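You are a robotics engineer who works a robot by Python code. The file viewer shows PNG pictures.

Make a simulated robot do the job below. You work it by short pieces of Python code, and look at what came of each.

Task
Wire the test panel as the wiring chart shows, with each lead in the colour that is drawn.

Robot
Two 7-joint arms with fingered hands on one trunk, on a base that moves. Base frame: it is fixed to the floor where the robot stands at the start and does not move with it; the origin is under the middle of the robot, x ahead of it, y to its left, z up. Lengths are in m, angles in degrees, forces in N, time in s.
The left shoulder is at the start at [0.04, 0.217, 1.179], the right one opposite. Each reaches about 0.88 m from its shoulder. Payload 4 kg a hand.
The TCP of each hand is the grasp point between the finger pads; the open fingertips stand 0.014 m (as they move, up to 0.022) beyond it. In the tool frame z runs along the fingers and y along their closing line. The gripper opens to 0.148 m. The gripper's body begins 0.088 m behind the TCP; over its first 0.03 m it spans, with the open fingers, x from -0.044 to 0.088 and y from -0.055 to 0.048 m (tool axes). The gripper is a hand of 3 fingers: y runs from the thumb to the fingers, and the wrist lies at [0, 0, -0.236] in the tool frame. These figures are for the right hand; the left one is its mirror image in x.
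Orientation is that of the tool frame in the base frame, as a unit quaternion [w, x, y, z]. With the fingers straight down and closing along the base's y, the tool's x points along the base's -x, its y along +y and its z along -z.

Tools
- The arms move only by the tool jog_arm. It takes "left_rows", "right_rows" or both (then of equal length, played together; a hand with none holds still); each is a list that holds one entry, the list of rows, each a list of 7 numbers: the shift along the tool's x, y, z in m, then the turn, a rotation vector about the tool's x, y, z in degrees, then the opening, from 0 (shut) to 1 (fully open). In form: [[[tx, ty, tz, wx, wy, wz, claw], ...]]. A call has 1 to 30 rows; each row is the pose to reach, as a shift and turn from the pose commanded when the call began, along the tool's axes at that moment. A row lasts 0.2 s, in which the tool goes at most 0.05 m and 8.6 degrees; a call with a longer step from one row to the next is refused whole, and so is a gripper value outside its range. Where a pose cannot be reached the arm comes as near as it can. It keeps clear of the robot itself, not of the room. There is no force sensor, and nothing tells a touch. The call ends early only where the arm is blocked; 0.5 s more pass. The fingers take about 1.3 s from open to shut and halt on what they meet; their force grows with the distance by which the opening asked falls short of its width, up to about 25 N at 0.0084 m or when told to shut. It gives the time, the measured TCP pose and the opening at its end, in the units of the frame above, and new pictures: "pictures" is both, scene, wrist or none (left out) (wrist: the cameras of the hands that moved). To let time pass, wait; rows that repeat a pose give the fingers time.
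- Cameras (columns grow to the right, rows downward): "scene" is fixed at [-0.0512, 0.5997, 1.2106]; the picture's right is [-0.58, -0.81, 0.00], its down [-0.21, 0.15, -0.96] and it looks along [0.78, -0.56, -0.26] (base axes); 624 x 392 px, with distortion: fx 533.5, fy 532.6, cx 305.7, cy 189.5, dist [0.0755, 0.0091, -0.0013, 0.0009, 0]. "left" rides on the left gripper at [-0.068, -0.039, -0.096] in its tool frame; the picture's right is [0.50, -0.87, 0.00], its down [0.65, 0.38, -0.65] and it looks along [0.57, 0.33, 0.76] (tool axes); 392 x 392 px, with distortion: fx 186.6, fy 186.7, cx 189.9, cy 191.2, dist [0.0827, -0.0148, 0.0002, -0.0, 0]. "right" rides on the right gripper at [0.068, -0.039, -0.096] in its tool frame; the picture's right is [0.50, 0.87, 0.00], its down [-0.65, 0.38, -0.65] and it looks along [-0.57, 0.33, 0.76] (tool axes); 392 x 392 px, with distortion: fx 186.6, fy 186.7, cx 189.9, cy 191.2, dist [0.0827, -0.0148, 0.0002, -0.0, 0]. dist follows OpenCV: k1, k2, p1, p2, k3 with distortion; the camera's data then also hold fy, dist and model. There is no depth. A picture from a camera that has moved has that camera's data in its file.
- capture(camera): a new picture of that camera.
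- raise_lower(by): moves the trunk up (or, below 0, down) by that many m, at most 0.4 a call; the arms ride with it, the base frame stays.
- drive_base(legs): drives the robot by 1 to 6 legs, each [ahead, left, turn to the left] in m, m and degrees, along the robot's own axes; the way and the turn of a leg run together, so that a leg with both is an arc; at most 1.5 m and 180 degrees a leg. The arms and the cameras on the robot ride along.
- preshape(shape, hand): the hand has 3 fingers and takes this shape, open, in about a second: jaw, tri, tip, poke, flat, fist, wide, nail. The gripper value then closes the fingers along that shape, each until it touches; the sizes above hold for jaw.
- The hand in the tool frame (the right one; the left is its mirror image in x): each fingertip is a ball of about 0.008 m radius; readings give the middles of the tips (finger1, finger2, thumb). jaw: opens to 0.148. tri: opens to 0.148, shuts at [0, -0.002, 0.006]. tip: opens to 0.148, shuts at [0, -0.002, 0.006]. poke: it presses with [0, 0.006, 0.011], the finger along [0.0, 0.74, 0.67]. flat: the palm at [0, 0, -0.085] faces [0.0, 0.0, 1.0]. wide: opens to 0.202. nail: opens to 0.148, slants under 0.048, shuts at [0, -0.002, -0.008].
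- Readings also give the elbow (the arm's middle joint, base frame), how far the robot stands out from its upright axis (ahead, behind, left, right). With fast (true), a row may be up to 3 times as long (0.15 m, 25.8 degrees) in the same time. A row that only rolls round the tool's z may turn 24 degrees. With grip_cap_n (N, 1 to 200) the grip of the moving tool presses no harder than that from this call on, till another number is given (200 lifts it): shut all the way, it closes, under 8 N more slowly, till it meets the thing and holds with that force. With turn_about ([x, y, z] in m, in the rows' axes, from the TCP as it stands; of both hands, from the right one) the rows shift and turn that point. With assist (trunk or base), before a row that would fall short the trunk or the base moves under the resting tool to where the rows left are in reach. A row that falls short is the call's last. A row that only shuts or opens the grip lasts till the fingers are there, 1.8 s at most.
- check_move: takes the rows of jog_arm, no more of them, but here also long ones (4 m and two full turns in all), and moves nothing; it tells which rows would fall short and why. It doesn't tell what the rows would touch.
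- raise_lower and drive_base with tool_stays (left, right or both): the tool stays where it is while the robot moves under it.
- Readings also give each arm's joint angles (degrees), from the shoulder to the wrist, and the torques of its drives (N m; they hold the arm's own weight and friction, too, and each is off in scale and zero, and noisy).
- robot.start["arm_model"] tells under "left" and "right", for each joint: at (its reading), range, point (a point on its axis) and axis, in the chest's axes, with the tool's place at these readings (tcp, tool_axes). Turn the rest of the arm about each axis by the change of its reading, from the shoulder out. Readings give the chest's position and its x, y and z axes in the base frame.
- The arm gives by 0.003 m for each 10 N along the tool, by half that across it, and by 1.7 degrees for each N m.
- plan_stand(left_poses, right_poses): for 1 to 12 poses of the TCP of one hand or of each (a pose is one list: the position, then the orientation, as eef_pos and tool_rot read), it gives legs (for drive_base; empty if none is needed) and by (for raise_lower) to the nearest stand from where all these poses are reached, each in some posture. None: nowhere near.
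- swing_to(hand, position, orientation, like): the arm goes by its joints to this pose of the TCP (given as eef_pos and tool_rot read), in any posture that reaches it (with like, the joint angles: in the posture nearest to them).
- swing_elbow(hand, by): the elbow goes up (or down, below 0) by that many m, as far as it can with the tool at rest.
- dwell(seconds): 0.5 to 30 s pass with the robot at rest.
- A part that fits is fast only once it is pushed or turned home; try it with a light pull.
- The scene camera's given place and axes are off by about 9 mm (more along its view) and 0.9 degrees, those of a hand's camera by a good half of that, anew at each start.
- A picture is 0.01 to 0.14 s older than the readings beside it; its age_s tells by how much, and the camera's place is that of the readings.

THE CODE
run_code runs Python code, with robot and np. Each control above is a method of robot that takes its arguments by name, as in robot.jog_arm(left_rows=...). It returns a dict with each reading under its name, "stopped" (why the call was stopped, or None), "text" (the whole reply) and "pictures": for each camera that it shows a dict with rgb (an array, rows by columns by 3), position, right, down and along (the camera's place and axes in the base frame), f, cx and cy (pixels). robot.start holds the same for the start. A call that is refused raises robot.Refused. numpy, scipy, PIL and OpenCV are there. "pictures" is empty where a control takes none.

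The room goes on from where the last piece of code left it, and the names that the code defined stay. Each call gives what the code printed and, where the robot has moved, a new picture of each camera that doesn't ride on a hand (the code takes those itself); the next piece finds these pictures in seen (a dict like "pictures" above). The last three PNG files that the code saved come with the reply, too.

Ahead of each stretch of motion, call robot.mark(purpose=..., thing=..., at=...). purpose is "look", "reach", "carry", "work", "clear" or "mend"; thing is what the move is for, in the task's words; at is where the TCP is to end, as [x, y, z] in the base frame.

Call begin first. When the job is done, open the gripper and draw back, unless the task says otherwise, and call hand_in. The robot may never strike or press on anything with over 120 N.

Request:
begin()

```text
The code runs in /workdir/runs/start0.
t: 0.0
left_eef_pos: [0.478, 0.0717, 1.0519]
left_tool_rot: [0.0, -0.001, 1.0, 0.001]
left_finger_gap: 0.1482
left_shape: jaw
left_fingertips: [[-0.0708, 0.0412, 0.0064], [0.0715, 0.0416, 0.0059], [0.0002, -0.0815, 0.0061]]
left_joint angles: [106.0, 23.3, -92.2, 98.7, -111.7, 112.1, -51.2]
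left_joint torques: [18.64, -0.3, 4.81, -1.49, -0.07, 0.14, 0.09]
left_elbow: [0.3733, 0.3348, 1.2758]
right_eef_pos: [0.3721, -0.2599, 1.0839]
right_tool_rot: [-0.001, 0.001, 1.0, 0.001]
right_finger_gap: 0.1479
right_shape: jaw
right_fingertips: [[0.0709, 0.0405, 0.0061], [-0.0703, 0.0406, 0.0063], [0.0003, -0.082, 0.0058]]
right_joint angles: [97.9, 55.1, -69.2, 125.1, -124.2, 140.4, 110.0]
right_joint torques: [16.17, -2.35, 5.79, -1.11, 0.01, -0.01, 0.18]
right_elbow: [0.2677, -0.5005, 1.2247]
trunk travel left (down, up): [-0.35, 0.156]
robot x, y, heading: [-0.0029, -0.0029, 0.3]
stands out: [0.573, 0.276, 0.393, 0.573]
chest position: [0.0049, -0.0002, 1.1783]
chest axes: [[1.0, 0.0, -0.0044], [0.0, 1.0, 0.0009], [0.0044, -0.0009, 1.0]]
at 0 s; pictures: scene
```

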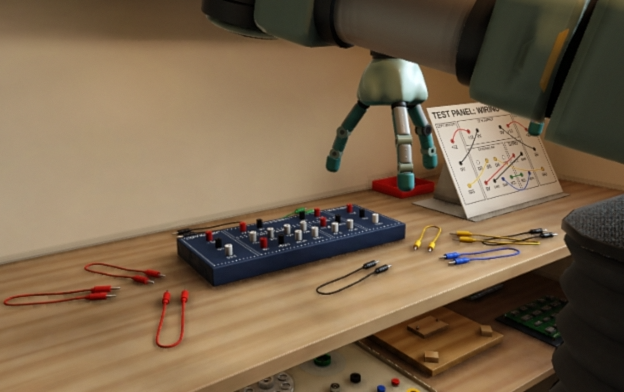

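```python
from PIL import Image
import cv2, json
print({k:v for k,v in robot.start.items() if k not in('pictures',)}.keys())
print(robot.start['arm_model'])
P={}
for c in ['scene','left','right']:
    r=robot.capture(camera=c)
    p=r['pictures'][c]; P[c]=p
    print(c,{k:v for k,v in p.items() if k!='rgb'})
    Image.fromarray(p['rgb']).resize((p['rgb'].shape[1]*3,p['rgb'].shape[0]*3),Image.BICUBIC).save(f'{c}.png')
print(r['text'])
```

```text
dict_keys(['stopped', 'text', 't', 'left_eef_pos', 'left_tool_rot', 'left_finger_gap', 'left_shape', 'left_fingertips', 'left_joint angles', 'left_joint torques', 'left_elbow', 'right_eef_pos', 'right_tool_rot', 'right_finger_gap', 'right_shape', 'right_fingertips', 'right_joint angles', 'right_joint torques', 'right_elbow', 'trunk travel left (down, up)', 'robot x, y, heading', 'stands out', 'chest position', 'chest axes', 'arm_model'])
{'left': {'at': [105.97, 23.3, -92.22, 98.71, -111.7, 112.08, -51.18], 'range': [[-66.0, 170.0], [-23.0, 147.0], [-147.0, 147.0], [2.0, 144.0], [-164.0, 164.0], [-164.0, 164.0], [-172.0, 172.0]], 'point': [[0.0348, 0.1475, 0.0008], [0.0348, 0.2177, 0.0008], [0.1314, 0.261, 0.0288], [0.3686, 0.3347, 0.0966], [0.419, 0.2563, 0.1076], [0.4667, 0.0736, 0.1141], [0.4672, 0.0736, 0.0591]], 'axis': [[0.0, -1.0, 0.0009], [-0.2793, 0.0009, 0.9602], [-0.8819, -0.3958, -0.2562], [0.2644, 0.0347, -0.9638], [-0.2523, 0.967, -0.0344], [0.538, 0.6755, 0.5041], [-0.0081, 0.0006, 1.0]], 'slides': [False, False, False, False, False, False, False], 'tcp': [0.4686, 0.0735, -0.1216], 'tool_axes': [[-1.0, -0.001, -0.0081], [-0.001, 1.0, -0.0006], [0.0081, -0.0006, -1.0]]}, 'right': {'at': [97.94, 55.09, -69.23, 125.11, -124.15, 140.39, 109.99], 'range': [[-66.0, 170.0], [-23.0, 147.0], [-147.0, 147.0], [2.0, 144.0],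 [-164.0, 164.0], [-164.0, 164.0], [-172.0, 172.0]], 'point': [[0.0348, -0.1453, 0.0011], [0.0348, -0.2154, 0.0012], [0.0969, -0.3053, 0.0102], [0.263, -0.4988, 0.0451], [0.3117, -0.4289, 0.0843], [0.3597, -0.2571, 0.1464], [0.3601, -0.2571, 0.0914]], 'axis': [[0.0, -1.0, 0.0009], [0.1425, -0.0009, -0.9898], [0.5664, -0.82, 0.0823], [-0.421, -0.2021, 0.8842], [0.2538, 0.9097, 0.3287], [-0.2924, 0.8132, -0.5031], [0.0078, -0.0008, -1.0]], 'slides': [False, False, False, False, False, False, False], 'tcp': [0.3615, -0.2573, -0.0893], 'tool_axes': [[-1.0, -0.0003, -0.0078], [-0.0003, 1.0, -0.0008], [0.0078, -0.0008, -1.0]]}}
scene {'position': array([-0.0512,  0.5997,  1.2106]), 'right': array([-0.5813, -0.8137,  0.    ]), 'down': array([-0.2143,  0.1531, -0.9647]), 'along': array([ 0.7849, -0.5608, -0.2634]), 'f': 533.5, 'cx': 305.7, 'cy': 189.5, 'fy': 532.6, 'dist': array([ 0.0755,  0.0091, -0.0013,  0.0009,  0.    ]), 'model': 'radial', 'age_s': 0.073}
left {'position': array([0.545 , 0.0321, 1.1485]), 'right': array([-4.981e-01, -8.671e-01,  5.000e-04]), 'down': array([-0.6557,  0.3771,  0.6542]), 'along': array([-0.5674,  0.3255, -0.7563]), 'f': 186.6, 'cx': 189.9, 'cy': 191.2, 'fy': 186.7, 'dist': array([ 0.0827, -0.0148,  0.0002, -0.    ,  0.    ]), 'model': 'radial', 'age_s': 0.037}
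right {'position': array([ 0.3034, -0.2989,  1.1811]), 'right': array([-0.5006,  0.8657,  0.0014]), 'down': array([0.6558, 0.3782, 0.6533]), 'along': array([ 0.565 ,  0.328 , -0.7571]), 'f': 186.6, 'cx': 189.9, 'cy': 191.2, 'fy': 186.7, 'dist': array([ 0.0827, -0.0148,  0.0002, -0.    ,  0.    ]), 'model': 'radial', 'age_s': 0.047}
taken
at 0 s; pictures: scene.png, left.png, right.png
```

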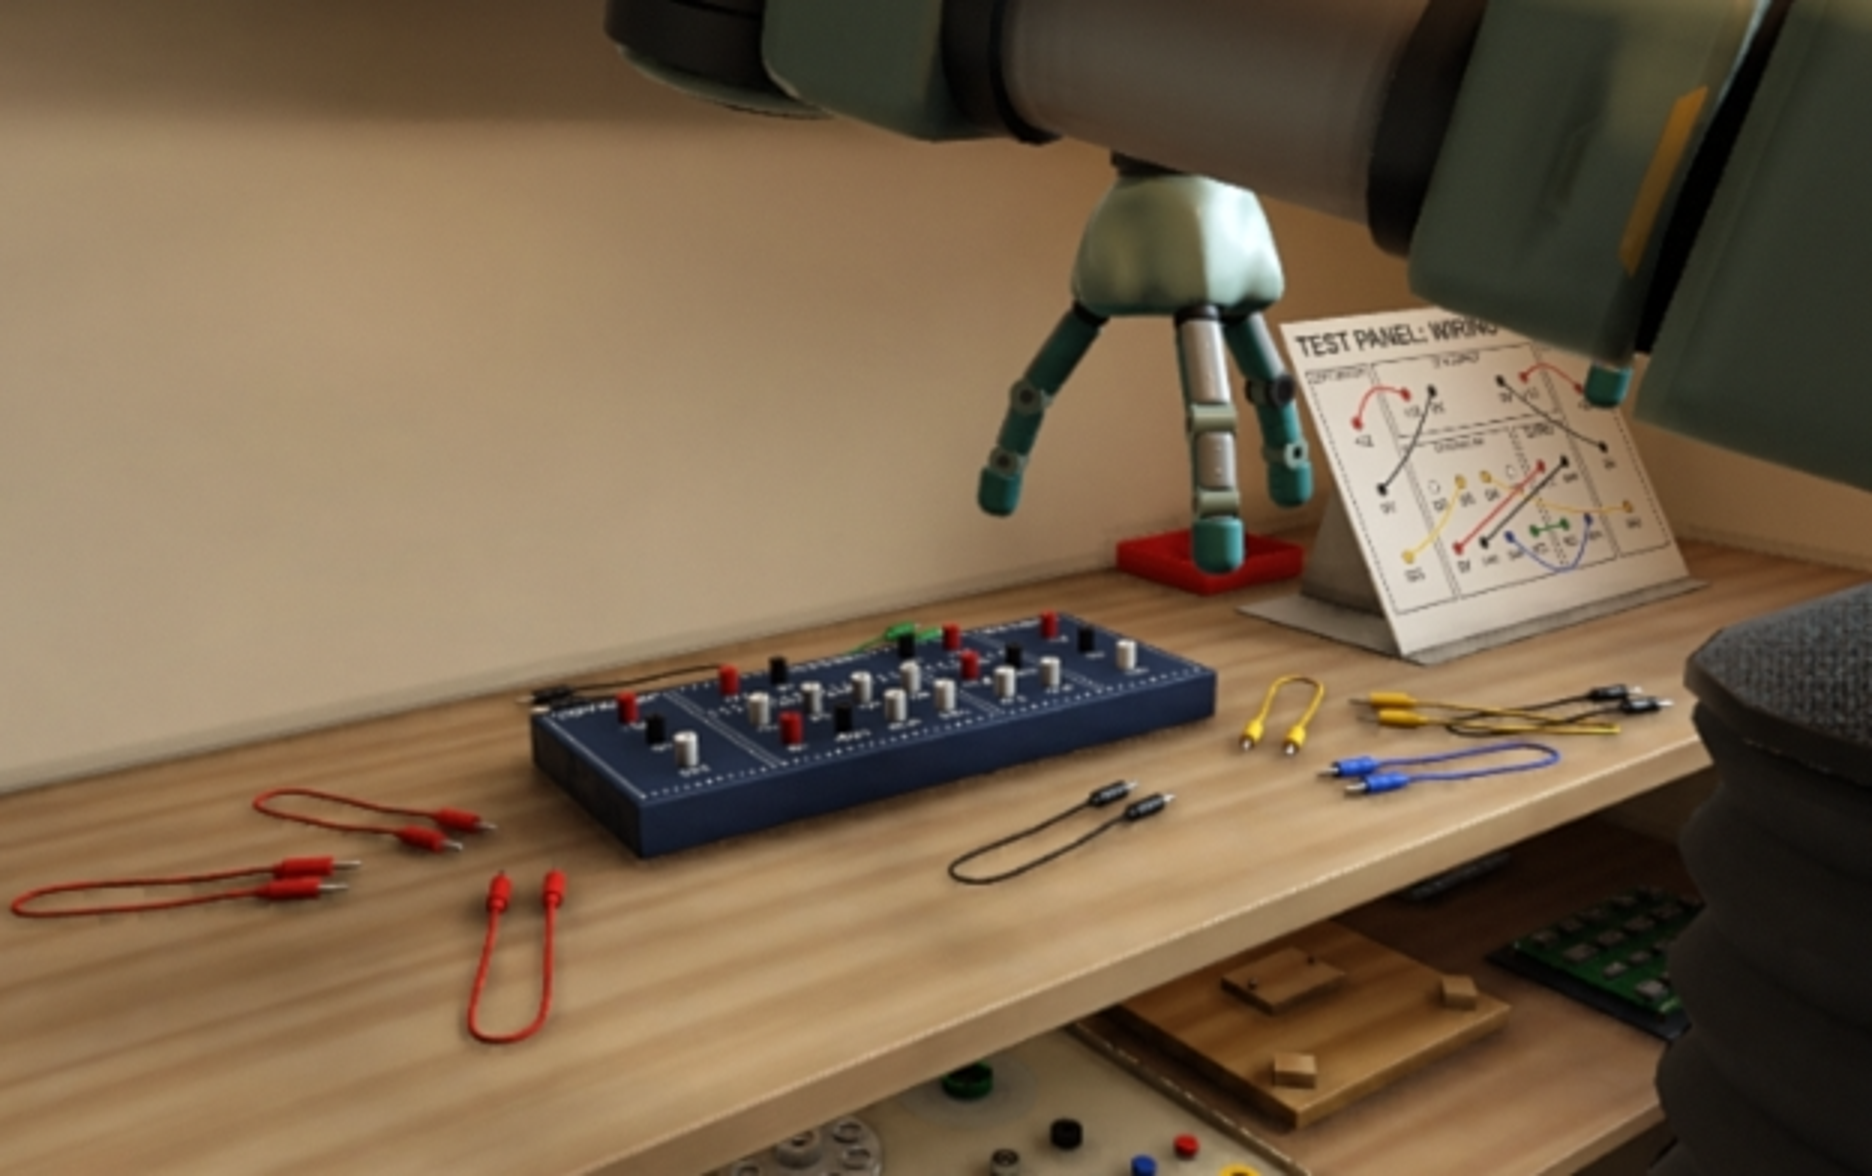

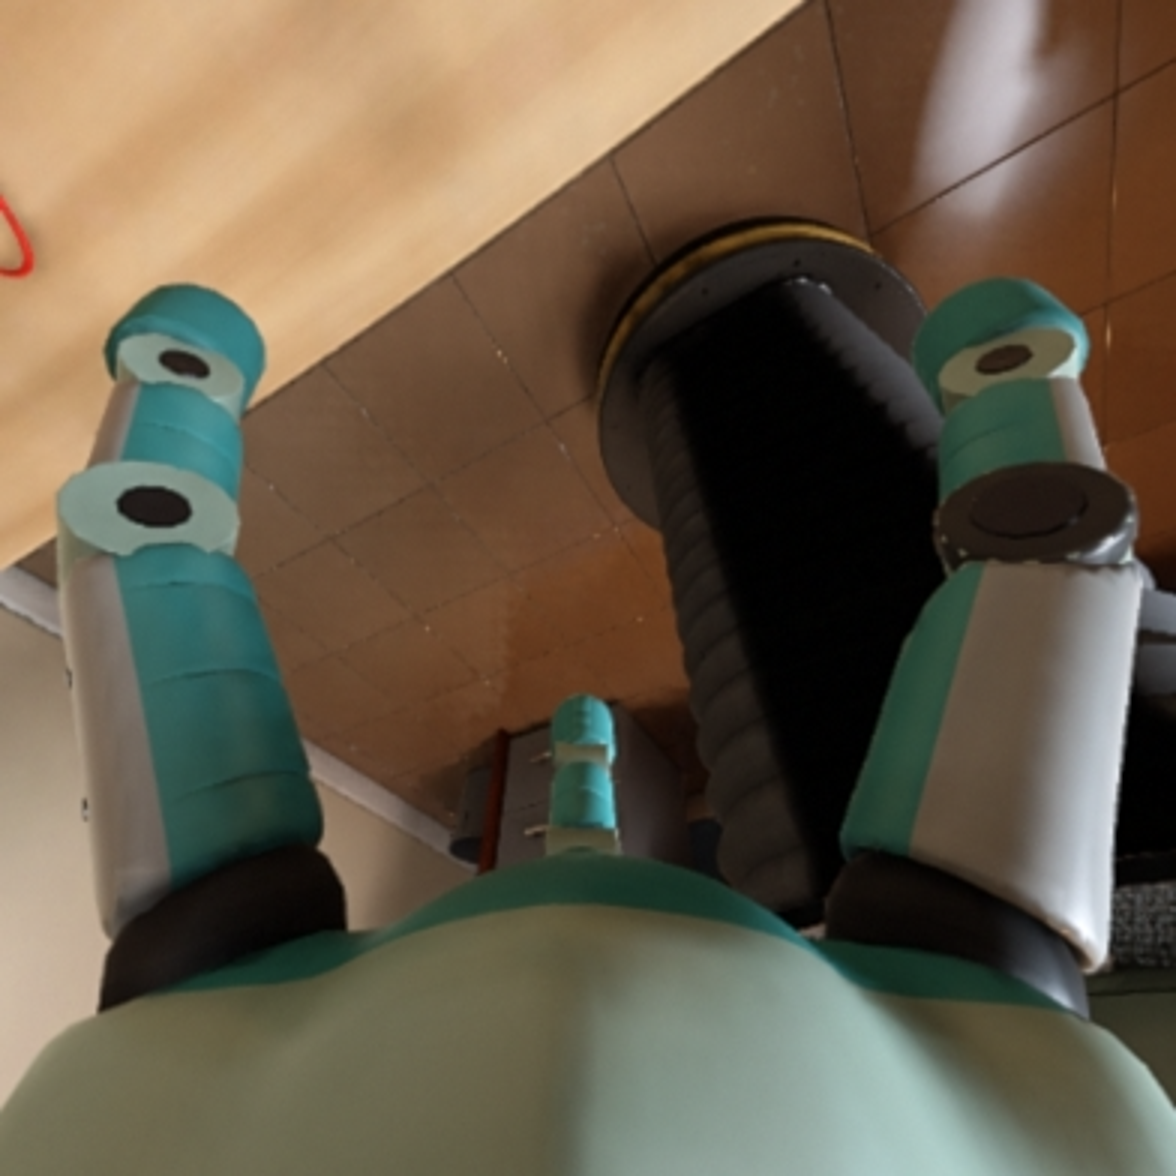

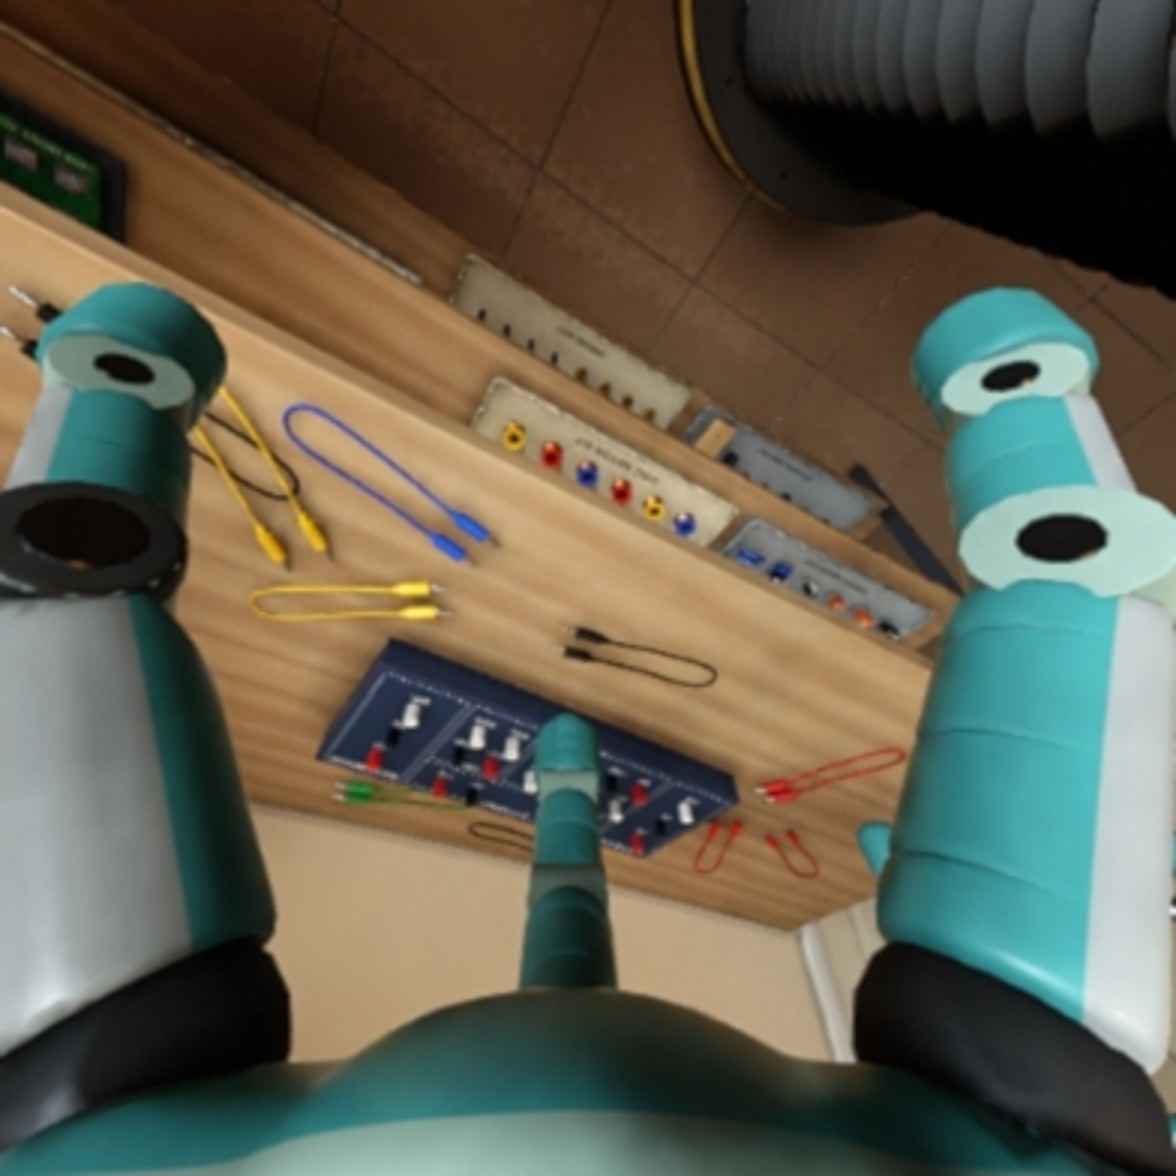

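```python
def crop(p,box,s,name):
    im=Image.fromarray(p['rgb'] if isinstance(p,dict) else p).crop(box)
    im.resize((im.width*s,im.height*s),Image.LANCZOS).save(name)
ims=[robot.capture(camera='scene')['pictures']['scene']['rgb'].astype(float) for i in range(6)]
print([np.abs(ims[0]-i).mean() for i in ims])
av=np.mean(ims,0).astype(np.uint8)
crop(av,(420,95,575,225),9,'a.png')
crop(av,(165,190,420,295),7,'b.png')
crop(av,(400,205,580,280),9,'c.png')
```

```text
[np.float64(0.0), np.float64(0.8087443310657596), np.float64(0.8085903431885575), np.float64(0.8083859345020059), np.float64(0.8112231270713414), np.float64(0.8104695403802546)]
at 0 s; pictures: a.png, b.png, c.png
```

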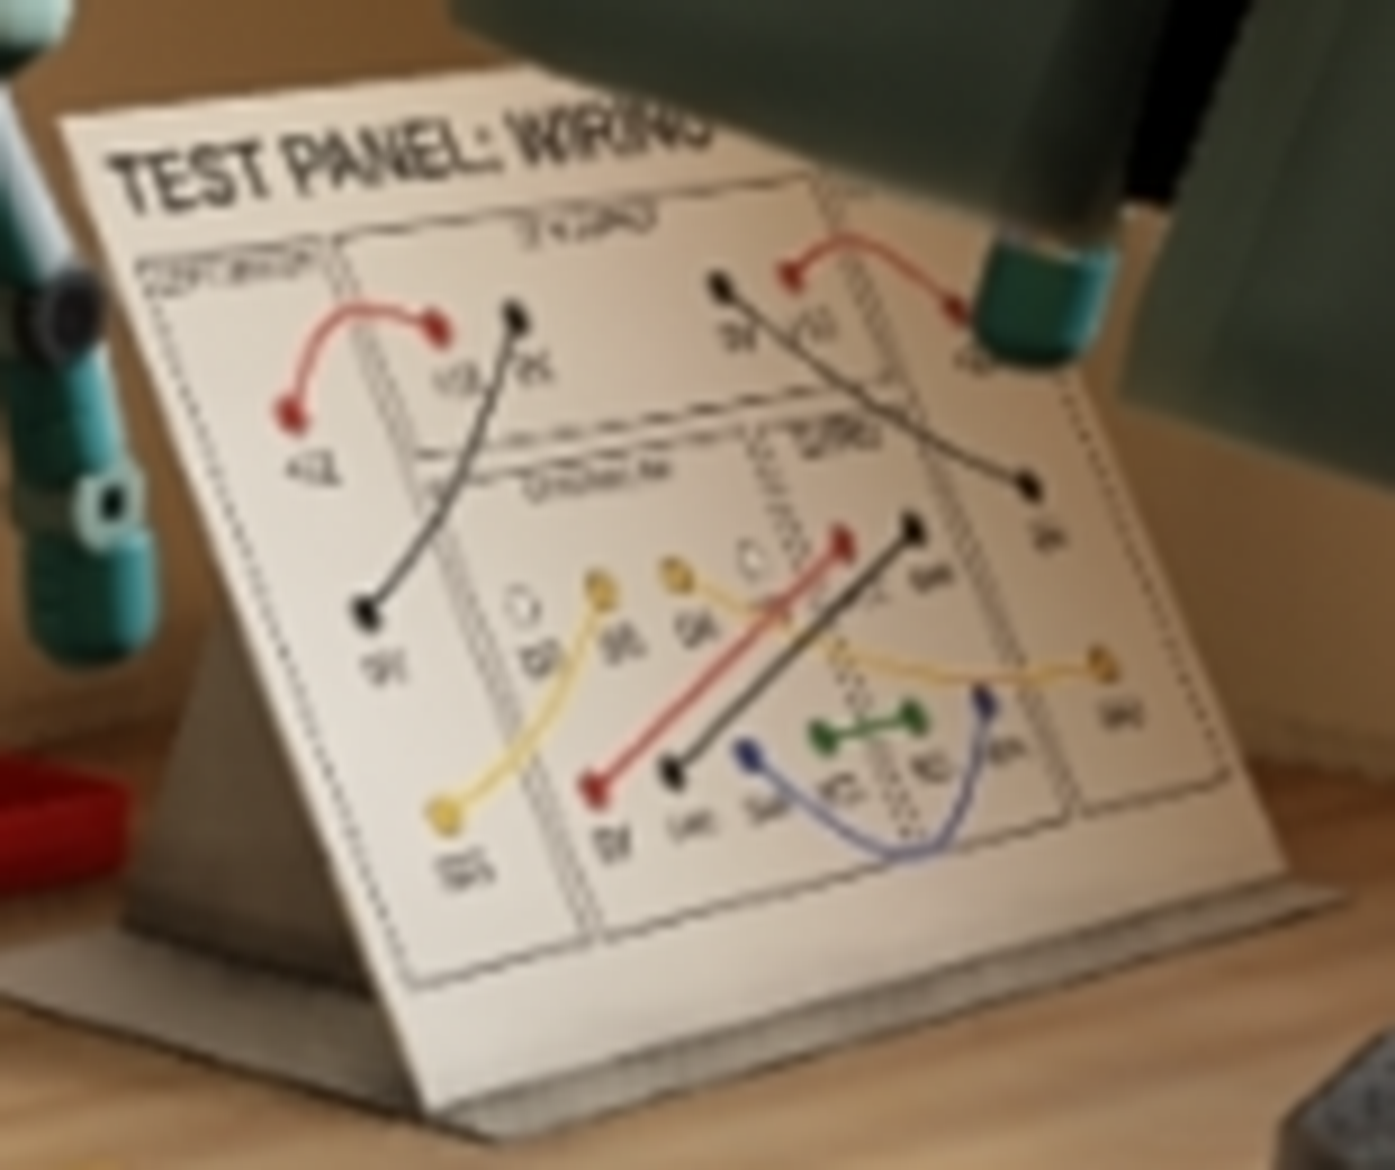

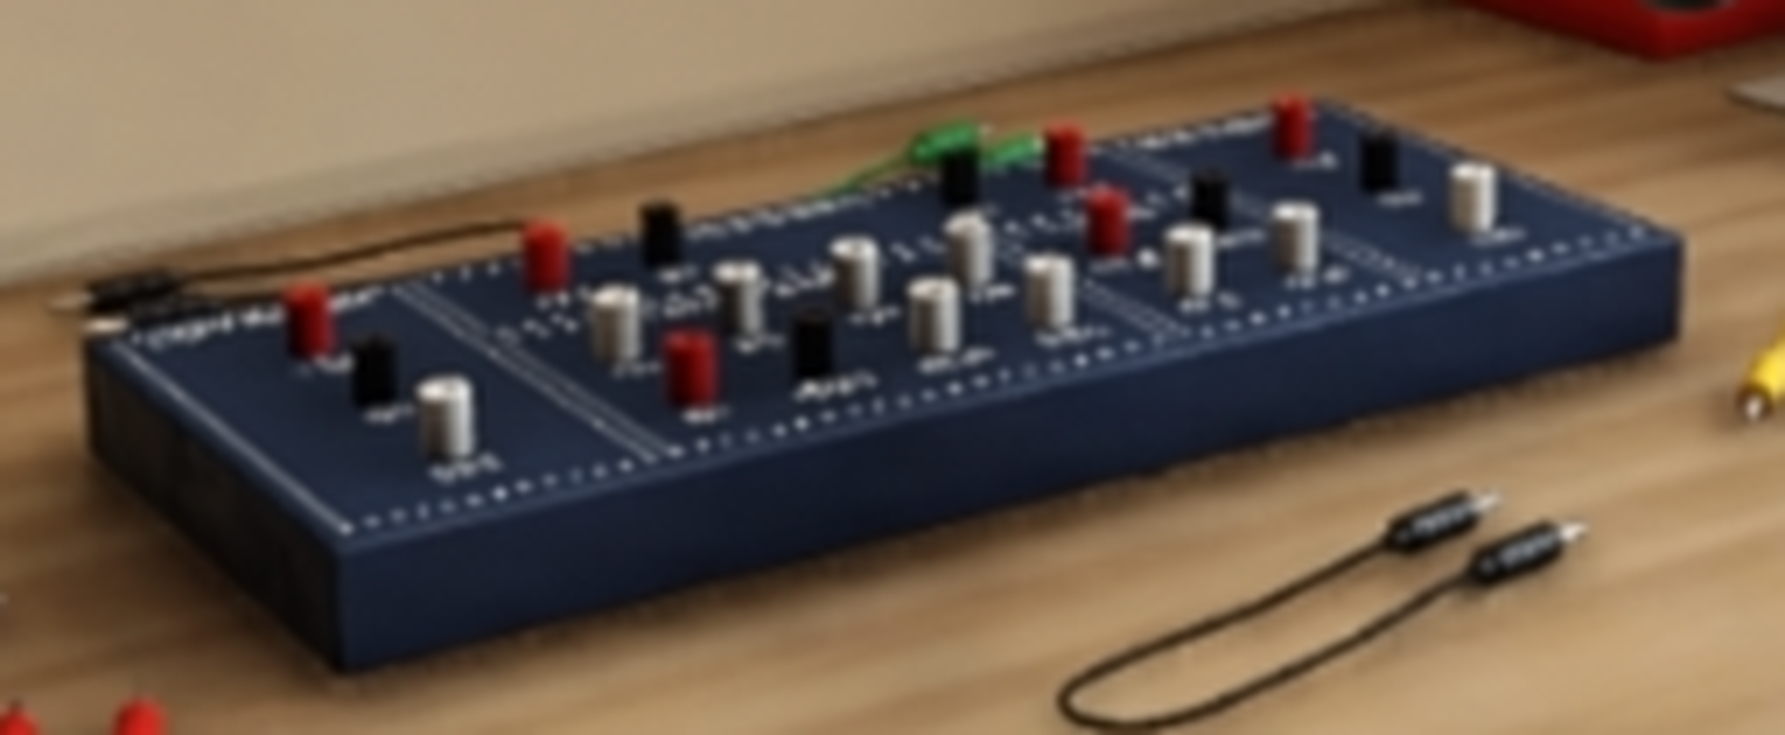

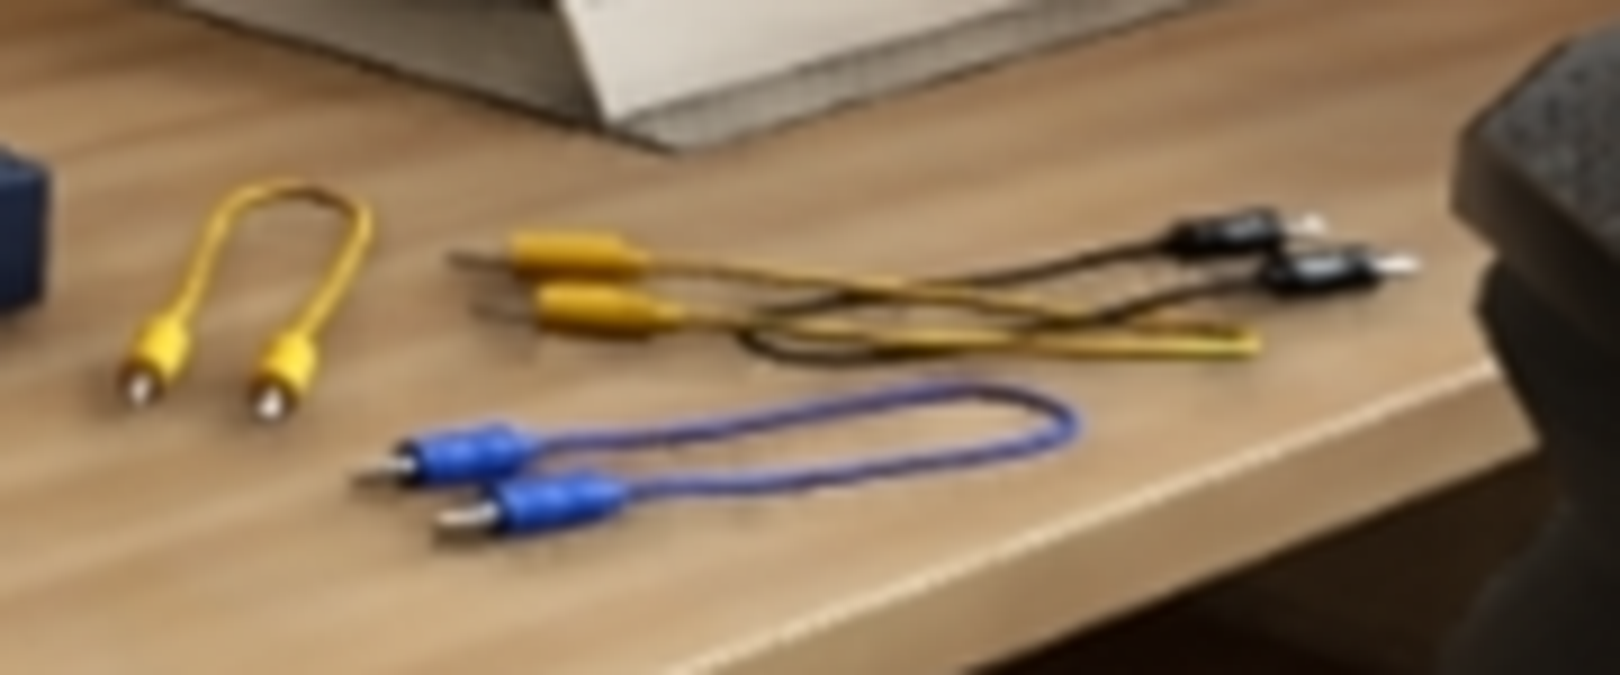

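```python
from scipy.spatial.transform import Rotation as Rot
from scipy.optimize import least_squares
def Kof(p): return np.array([[p['f'],0,p['cx']],[0,p['fy'],p['cy']],[0,0,1.]])
def Rof(p):
    R=np.array([p['right'],p['down'],p['along']]).T
    u,s,vt=np.linalg.svd(R); return u@vt
def proj(p,X):
    X=np.atleast_2d(np.array(X,float))
    c=(X-p['position'])@Rof(p)
    x=c[:,0]/c[:,2]; y=c[:,1]/c[:,2]; k1,k2,p1,p2,k3=p['dist']
    r2=x*x+y*y; d=1+k1*r2+k2*r2*r2+k3*r2**3
    xd=x*d+2*p1*x*y+p2*(r2+2*x*x); yd=y*d+p1*(r2+2*y*y)+2*p2*x*y
    return np.c_[p['f']*xd+p['cx'],p['fy']*yd+p['cy']]
def ray(p,uv):
    n=cv2.undistortPointsIter(np.array(uv,float).reshape(-1,1,2),Kof(p),np.array(p['dist'],float),None,None,(3,50,1e-9)).reshape(-1,2)
    d=np.c_[n,np.ones(len(n))]@Rof(p).T
    return d/np.linalg.norm(d,axis=1)[:,None]
def onz(p,uv,z):
    d=ray(p,uv); t=(z-p['position'][2])/d[:,2]
    return p['position']+d*t[:,None]
def tri(obs):
    A=np.zeros((3,3)); b=np.zeros(3)
    for p,uv in obs:
        d=ray(p,uv)[0]; M=np.eye(3)-np.outer(d,d); A+=M; b+=M@p['position']
    X=np.linalg.solve(A,b)
    return X,[np.round(proj(p,X)[0]-uv,1) for p,uv in obs]
np.set_printoptions(precision=4,suppress=True,linewidth=160)
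def s3(u,v): return np.array([(u+.5)/3-.5,(v+.5)/3-.5])
S=P['scene'];Rr=P['right']
pairs={'blueA':((1355,768),(450,547)),'blueB':((1385,783),(470,527)),'yelA':((1252,735),(420,612)),'yelB':((1295,738),(414,589)),
'y2A':((1388,700),(270,545)),'y2B':((1398,717),(313,533)),'blkA':((1112,794),(580,654)),'blkB':((1147,806),(591,635)),
'pan FR top':((1215,670),(392,642)),'pan FL top':((641,803),(733,778)),'Rsig top':((1126,643),(410,712)),'R12 top':((1049,614),(372,762)),'Lsig top':((686,735),(686,808))}
for k,(a,b) in pairs.items(): print(k,*tri([(S,s3(*a)),(Rr,s3(*b))]))
crop(Rr,(70,120,310,300),6,'a.png')
crop(av,(0,250,210,360),8,'b.png')
```

```text
blueA [ 0.6141 -0.2395  0.7917] [array([-1.5, -1.5]), array([ 0.2, -1.6])]
blueB [ 0.5846 -0.2333  0.7925] [array([-1.7, -1.6]), array([ 0.2, -1.7])]
yelA [ 0.703  -0.2341  0.7898] [array([-1.4, -1.9]), array([ 0.3, -1.8])]
yelB [ 0.676  -0.2495  0.792 ] [array([-1.3, -1.7]), array([ 0.3, -1.6])]
y2A [ 0.6916 -0.3718  0.7897] [array([-1. , -1.1]), array([ 0.2, -1.3])]
y2B [ 0.6598 -0.3438  0.7912] [array([-0.9, -0.9]), array([ 0.1, -1.1])]
blkA [ 0.6745 -0.0718  0.794 ] [array([-1.5, -2.3]), array([ 0.2, -1.7])]
blkB [ 0.6456 -0.0763  0.7939] [array([-1.4, -2. ]), array([ 0.2, -1.5])]
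pan FR top [ 0.7418 -0.2436  0.8172] [array([1.6, 2.3]), array([-0.3,  2.2])]
pan FL top [0.7771 0.211  0.8117] [array([1.5, 3.3]), array([0. , 1.9])]
Rsig top [ 0.7978 -0.1997  0.8381] [array([-0.2, -0.3]), array([ 0.1, -0.3])]
R12 top [ 0.897  -0.2057  0.8388] [array([-0.7, -1.6]), array([ 0.3, -1.4])]
Lsig top [0.8163 0.1622 0.8386] [array([0., 0.]), array([-0.,  0.])]
at 0 s; pictures: a.png, b.png
```

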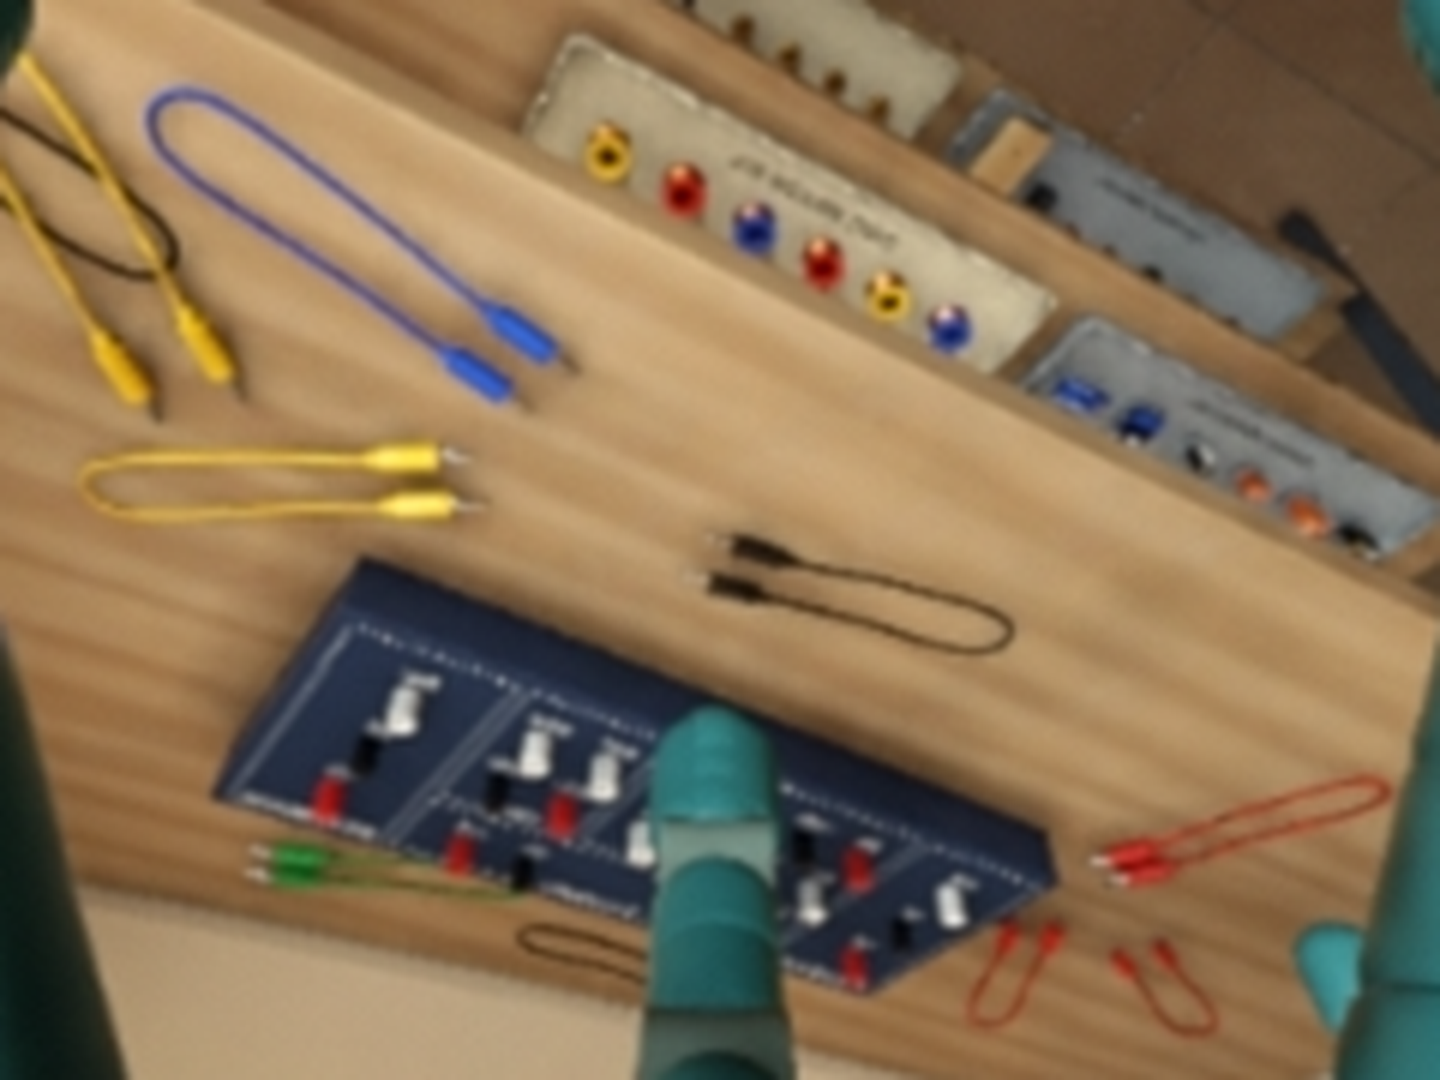

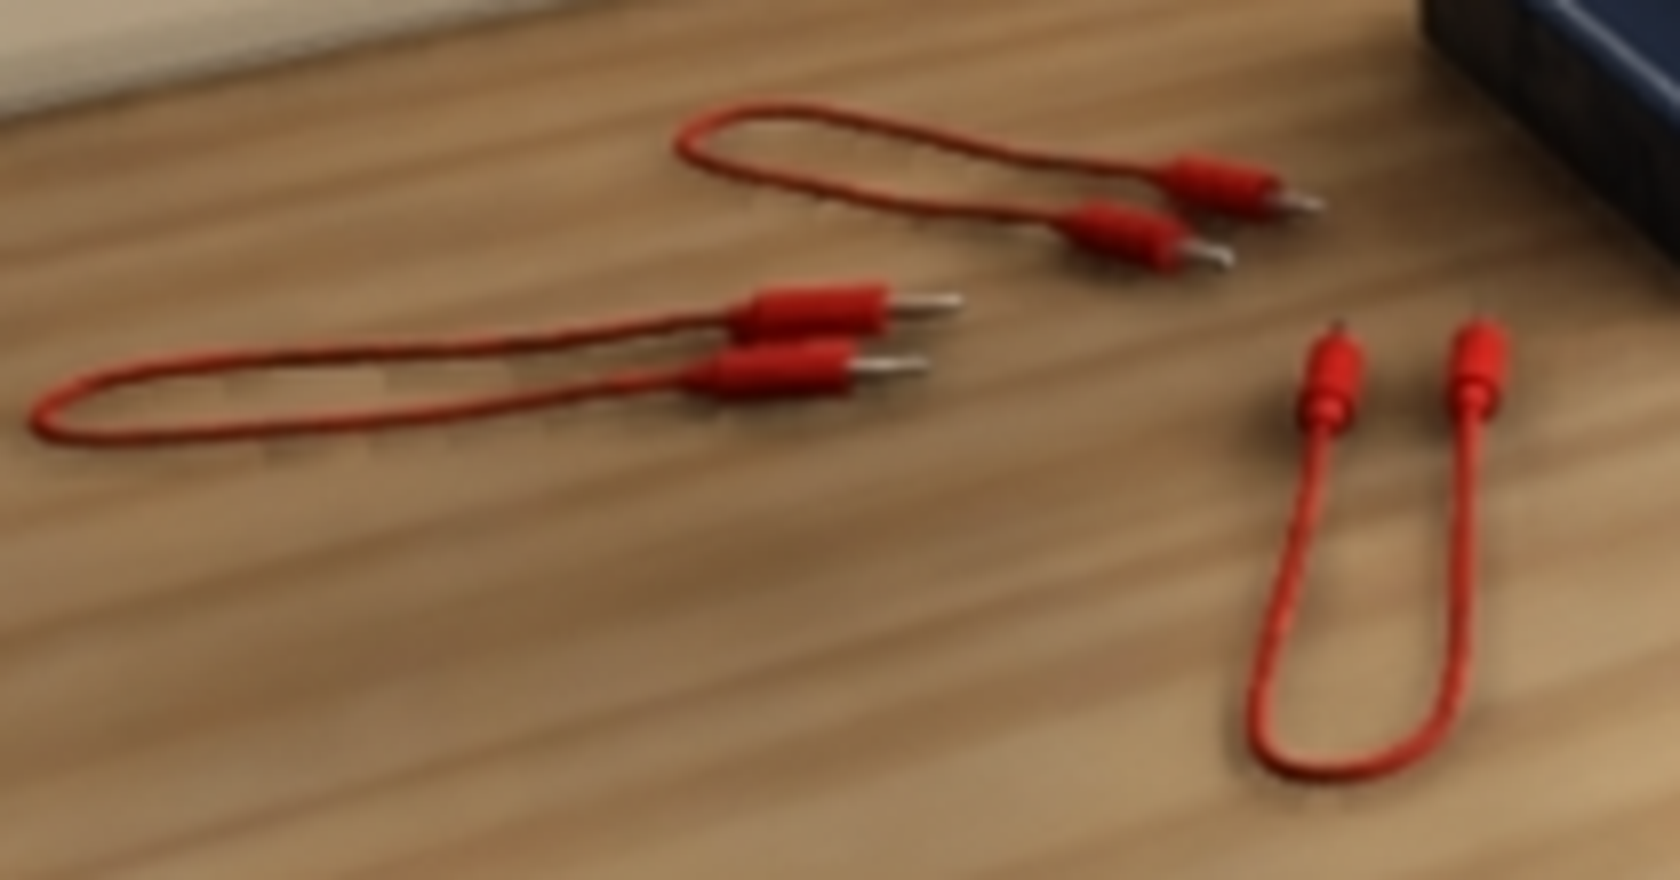

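```python
def topview(p,z,x0,x1,y0,y1,res,name=None,grid=0.05,img=None):
    xs=np.arange(x1,x0,-res); ys=np.arange(y1,y0,-res)
    X,Y=np.meshgrid(xs,ys,indexing='ij')
    W=np.c_[X.ravel(),Y.ravel(),np.full(X.size,z)]
    uv=proj(p,W).astype(np.float32)
    c=(W-p['position'])@Rof(p)
    bad=(c[:,2]<=0)|(np.hypot(c[:,0],c[:,1])>1.6*c[:,2]); uv[bad]=-10
    im=cv2.remap(p['rgb'] if img is None else img,uv[:,0].reshape(X.shape),uv[:,1].reshape(X.shape),cv2.INTER_CUBIC)
    im=im.copy()
    if grid:
        for x in np.arange(np.ceil(x0/grid)*grid,x1,grid):
            r=int(round((x1-x)/res)); cv2.line(im,(0,r),(12,r),(255,255,255),1); cv2.putText(im,f'{x:.2f}',(14,r+4),0,0.4,(255,255,255),1)
            for y in np.arange(np.ceil(y0/grid)*grid,y1,grid):
                cc=int(round((y1-y)/res)); cv2.drawMarker(im,(cc,r),(0,255,255),0,5,1)
        for y in np.arange(np.ceil(y0/grid)*grid,y1,grid):
            cc=int(round((y1-y)/res)); cv2.putText(im,f'{y:.2f}',(cc-16,12),0,0.4,(255,255,255),1)
    if name: Image.fromarray(im).save(name)
    return im
topview(S,0.791,0.45,1.2,-0.8,0.65,0.0008,'a.png',img=av)
topview(Rr,0.791,0.45,1.2,-0.8,0.65,0.0008,'b.png')
socks={'L12':(627,695),'L0':(656,717),'Lsig':(686,735),'S12L':(729,669),'S0L':(778,659),'S0R':(907,635),'S12R':(952,627),
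'D3':(759,696),'D5':(812,685),'D6':(861,674),'D9':(909,664),'5V':(791,716),'GND':(843,705),'SDA':(895,692),'SCL':(945,682),
'gV':(969,654),'gG':(1013,646),'gSCL':(1005,670),'gSDA':(1050,660),'R12':(1049,614),'R0':(1086,628),'Rsig':(1126,643)}
for k,v in socks.items(): print(k,onz(S,s3(*v),0.8385)[0])
```

```text
L12 [0.9077 0.1594 0.8385]
L0 [0.8574 0.1628 0.8385]
Lsig [0.8166 0.162  0.8385]
S12L [0.9155 0.076  0.8385]
S0L [0.9145 0.0358 0.8385]
S0R [ 0.9071 -0.0745  0.8385]
S12R [ 0.9036 -0.1149  0.8385]
D3 [0.8532 0.0873 0.8385]
D5 [0.8514 0.0459 0.8385]
D6 [0.8511 0.005  0.8385]
D9 [ 0.8494 -0.0356  0.8385]
5V [0.8071 0.0897 0.8385]
GND [0.8048 0.0503 0.8385]
SDA [0.8058 0.007  0.8385]
SCL [ 0.8025 -0.0334  0.8385]
gV [ 0.8425 -0.085   0.8385]
gG [ 0.8386 -0.1235  0.8385]
gSCL [ 0.7984 -0.0839  0.8385]
gSDA [ 0.7971 -0.1248  0.8385]
R12 [ 0.8865 -0.199   0.8385]
R0 [ 0.841  -0.1982  0.8385]
Rsig [ 0.7949 -0.1975  0.8385]
at 0 s; pictures: a.png, b.png
```

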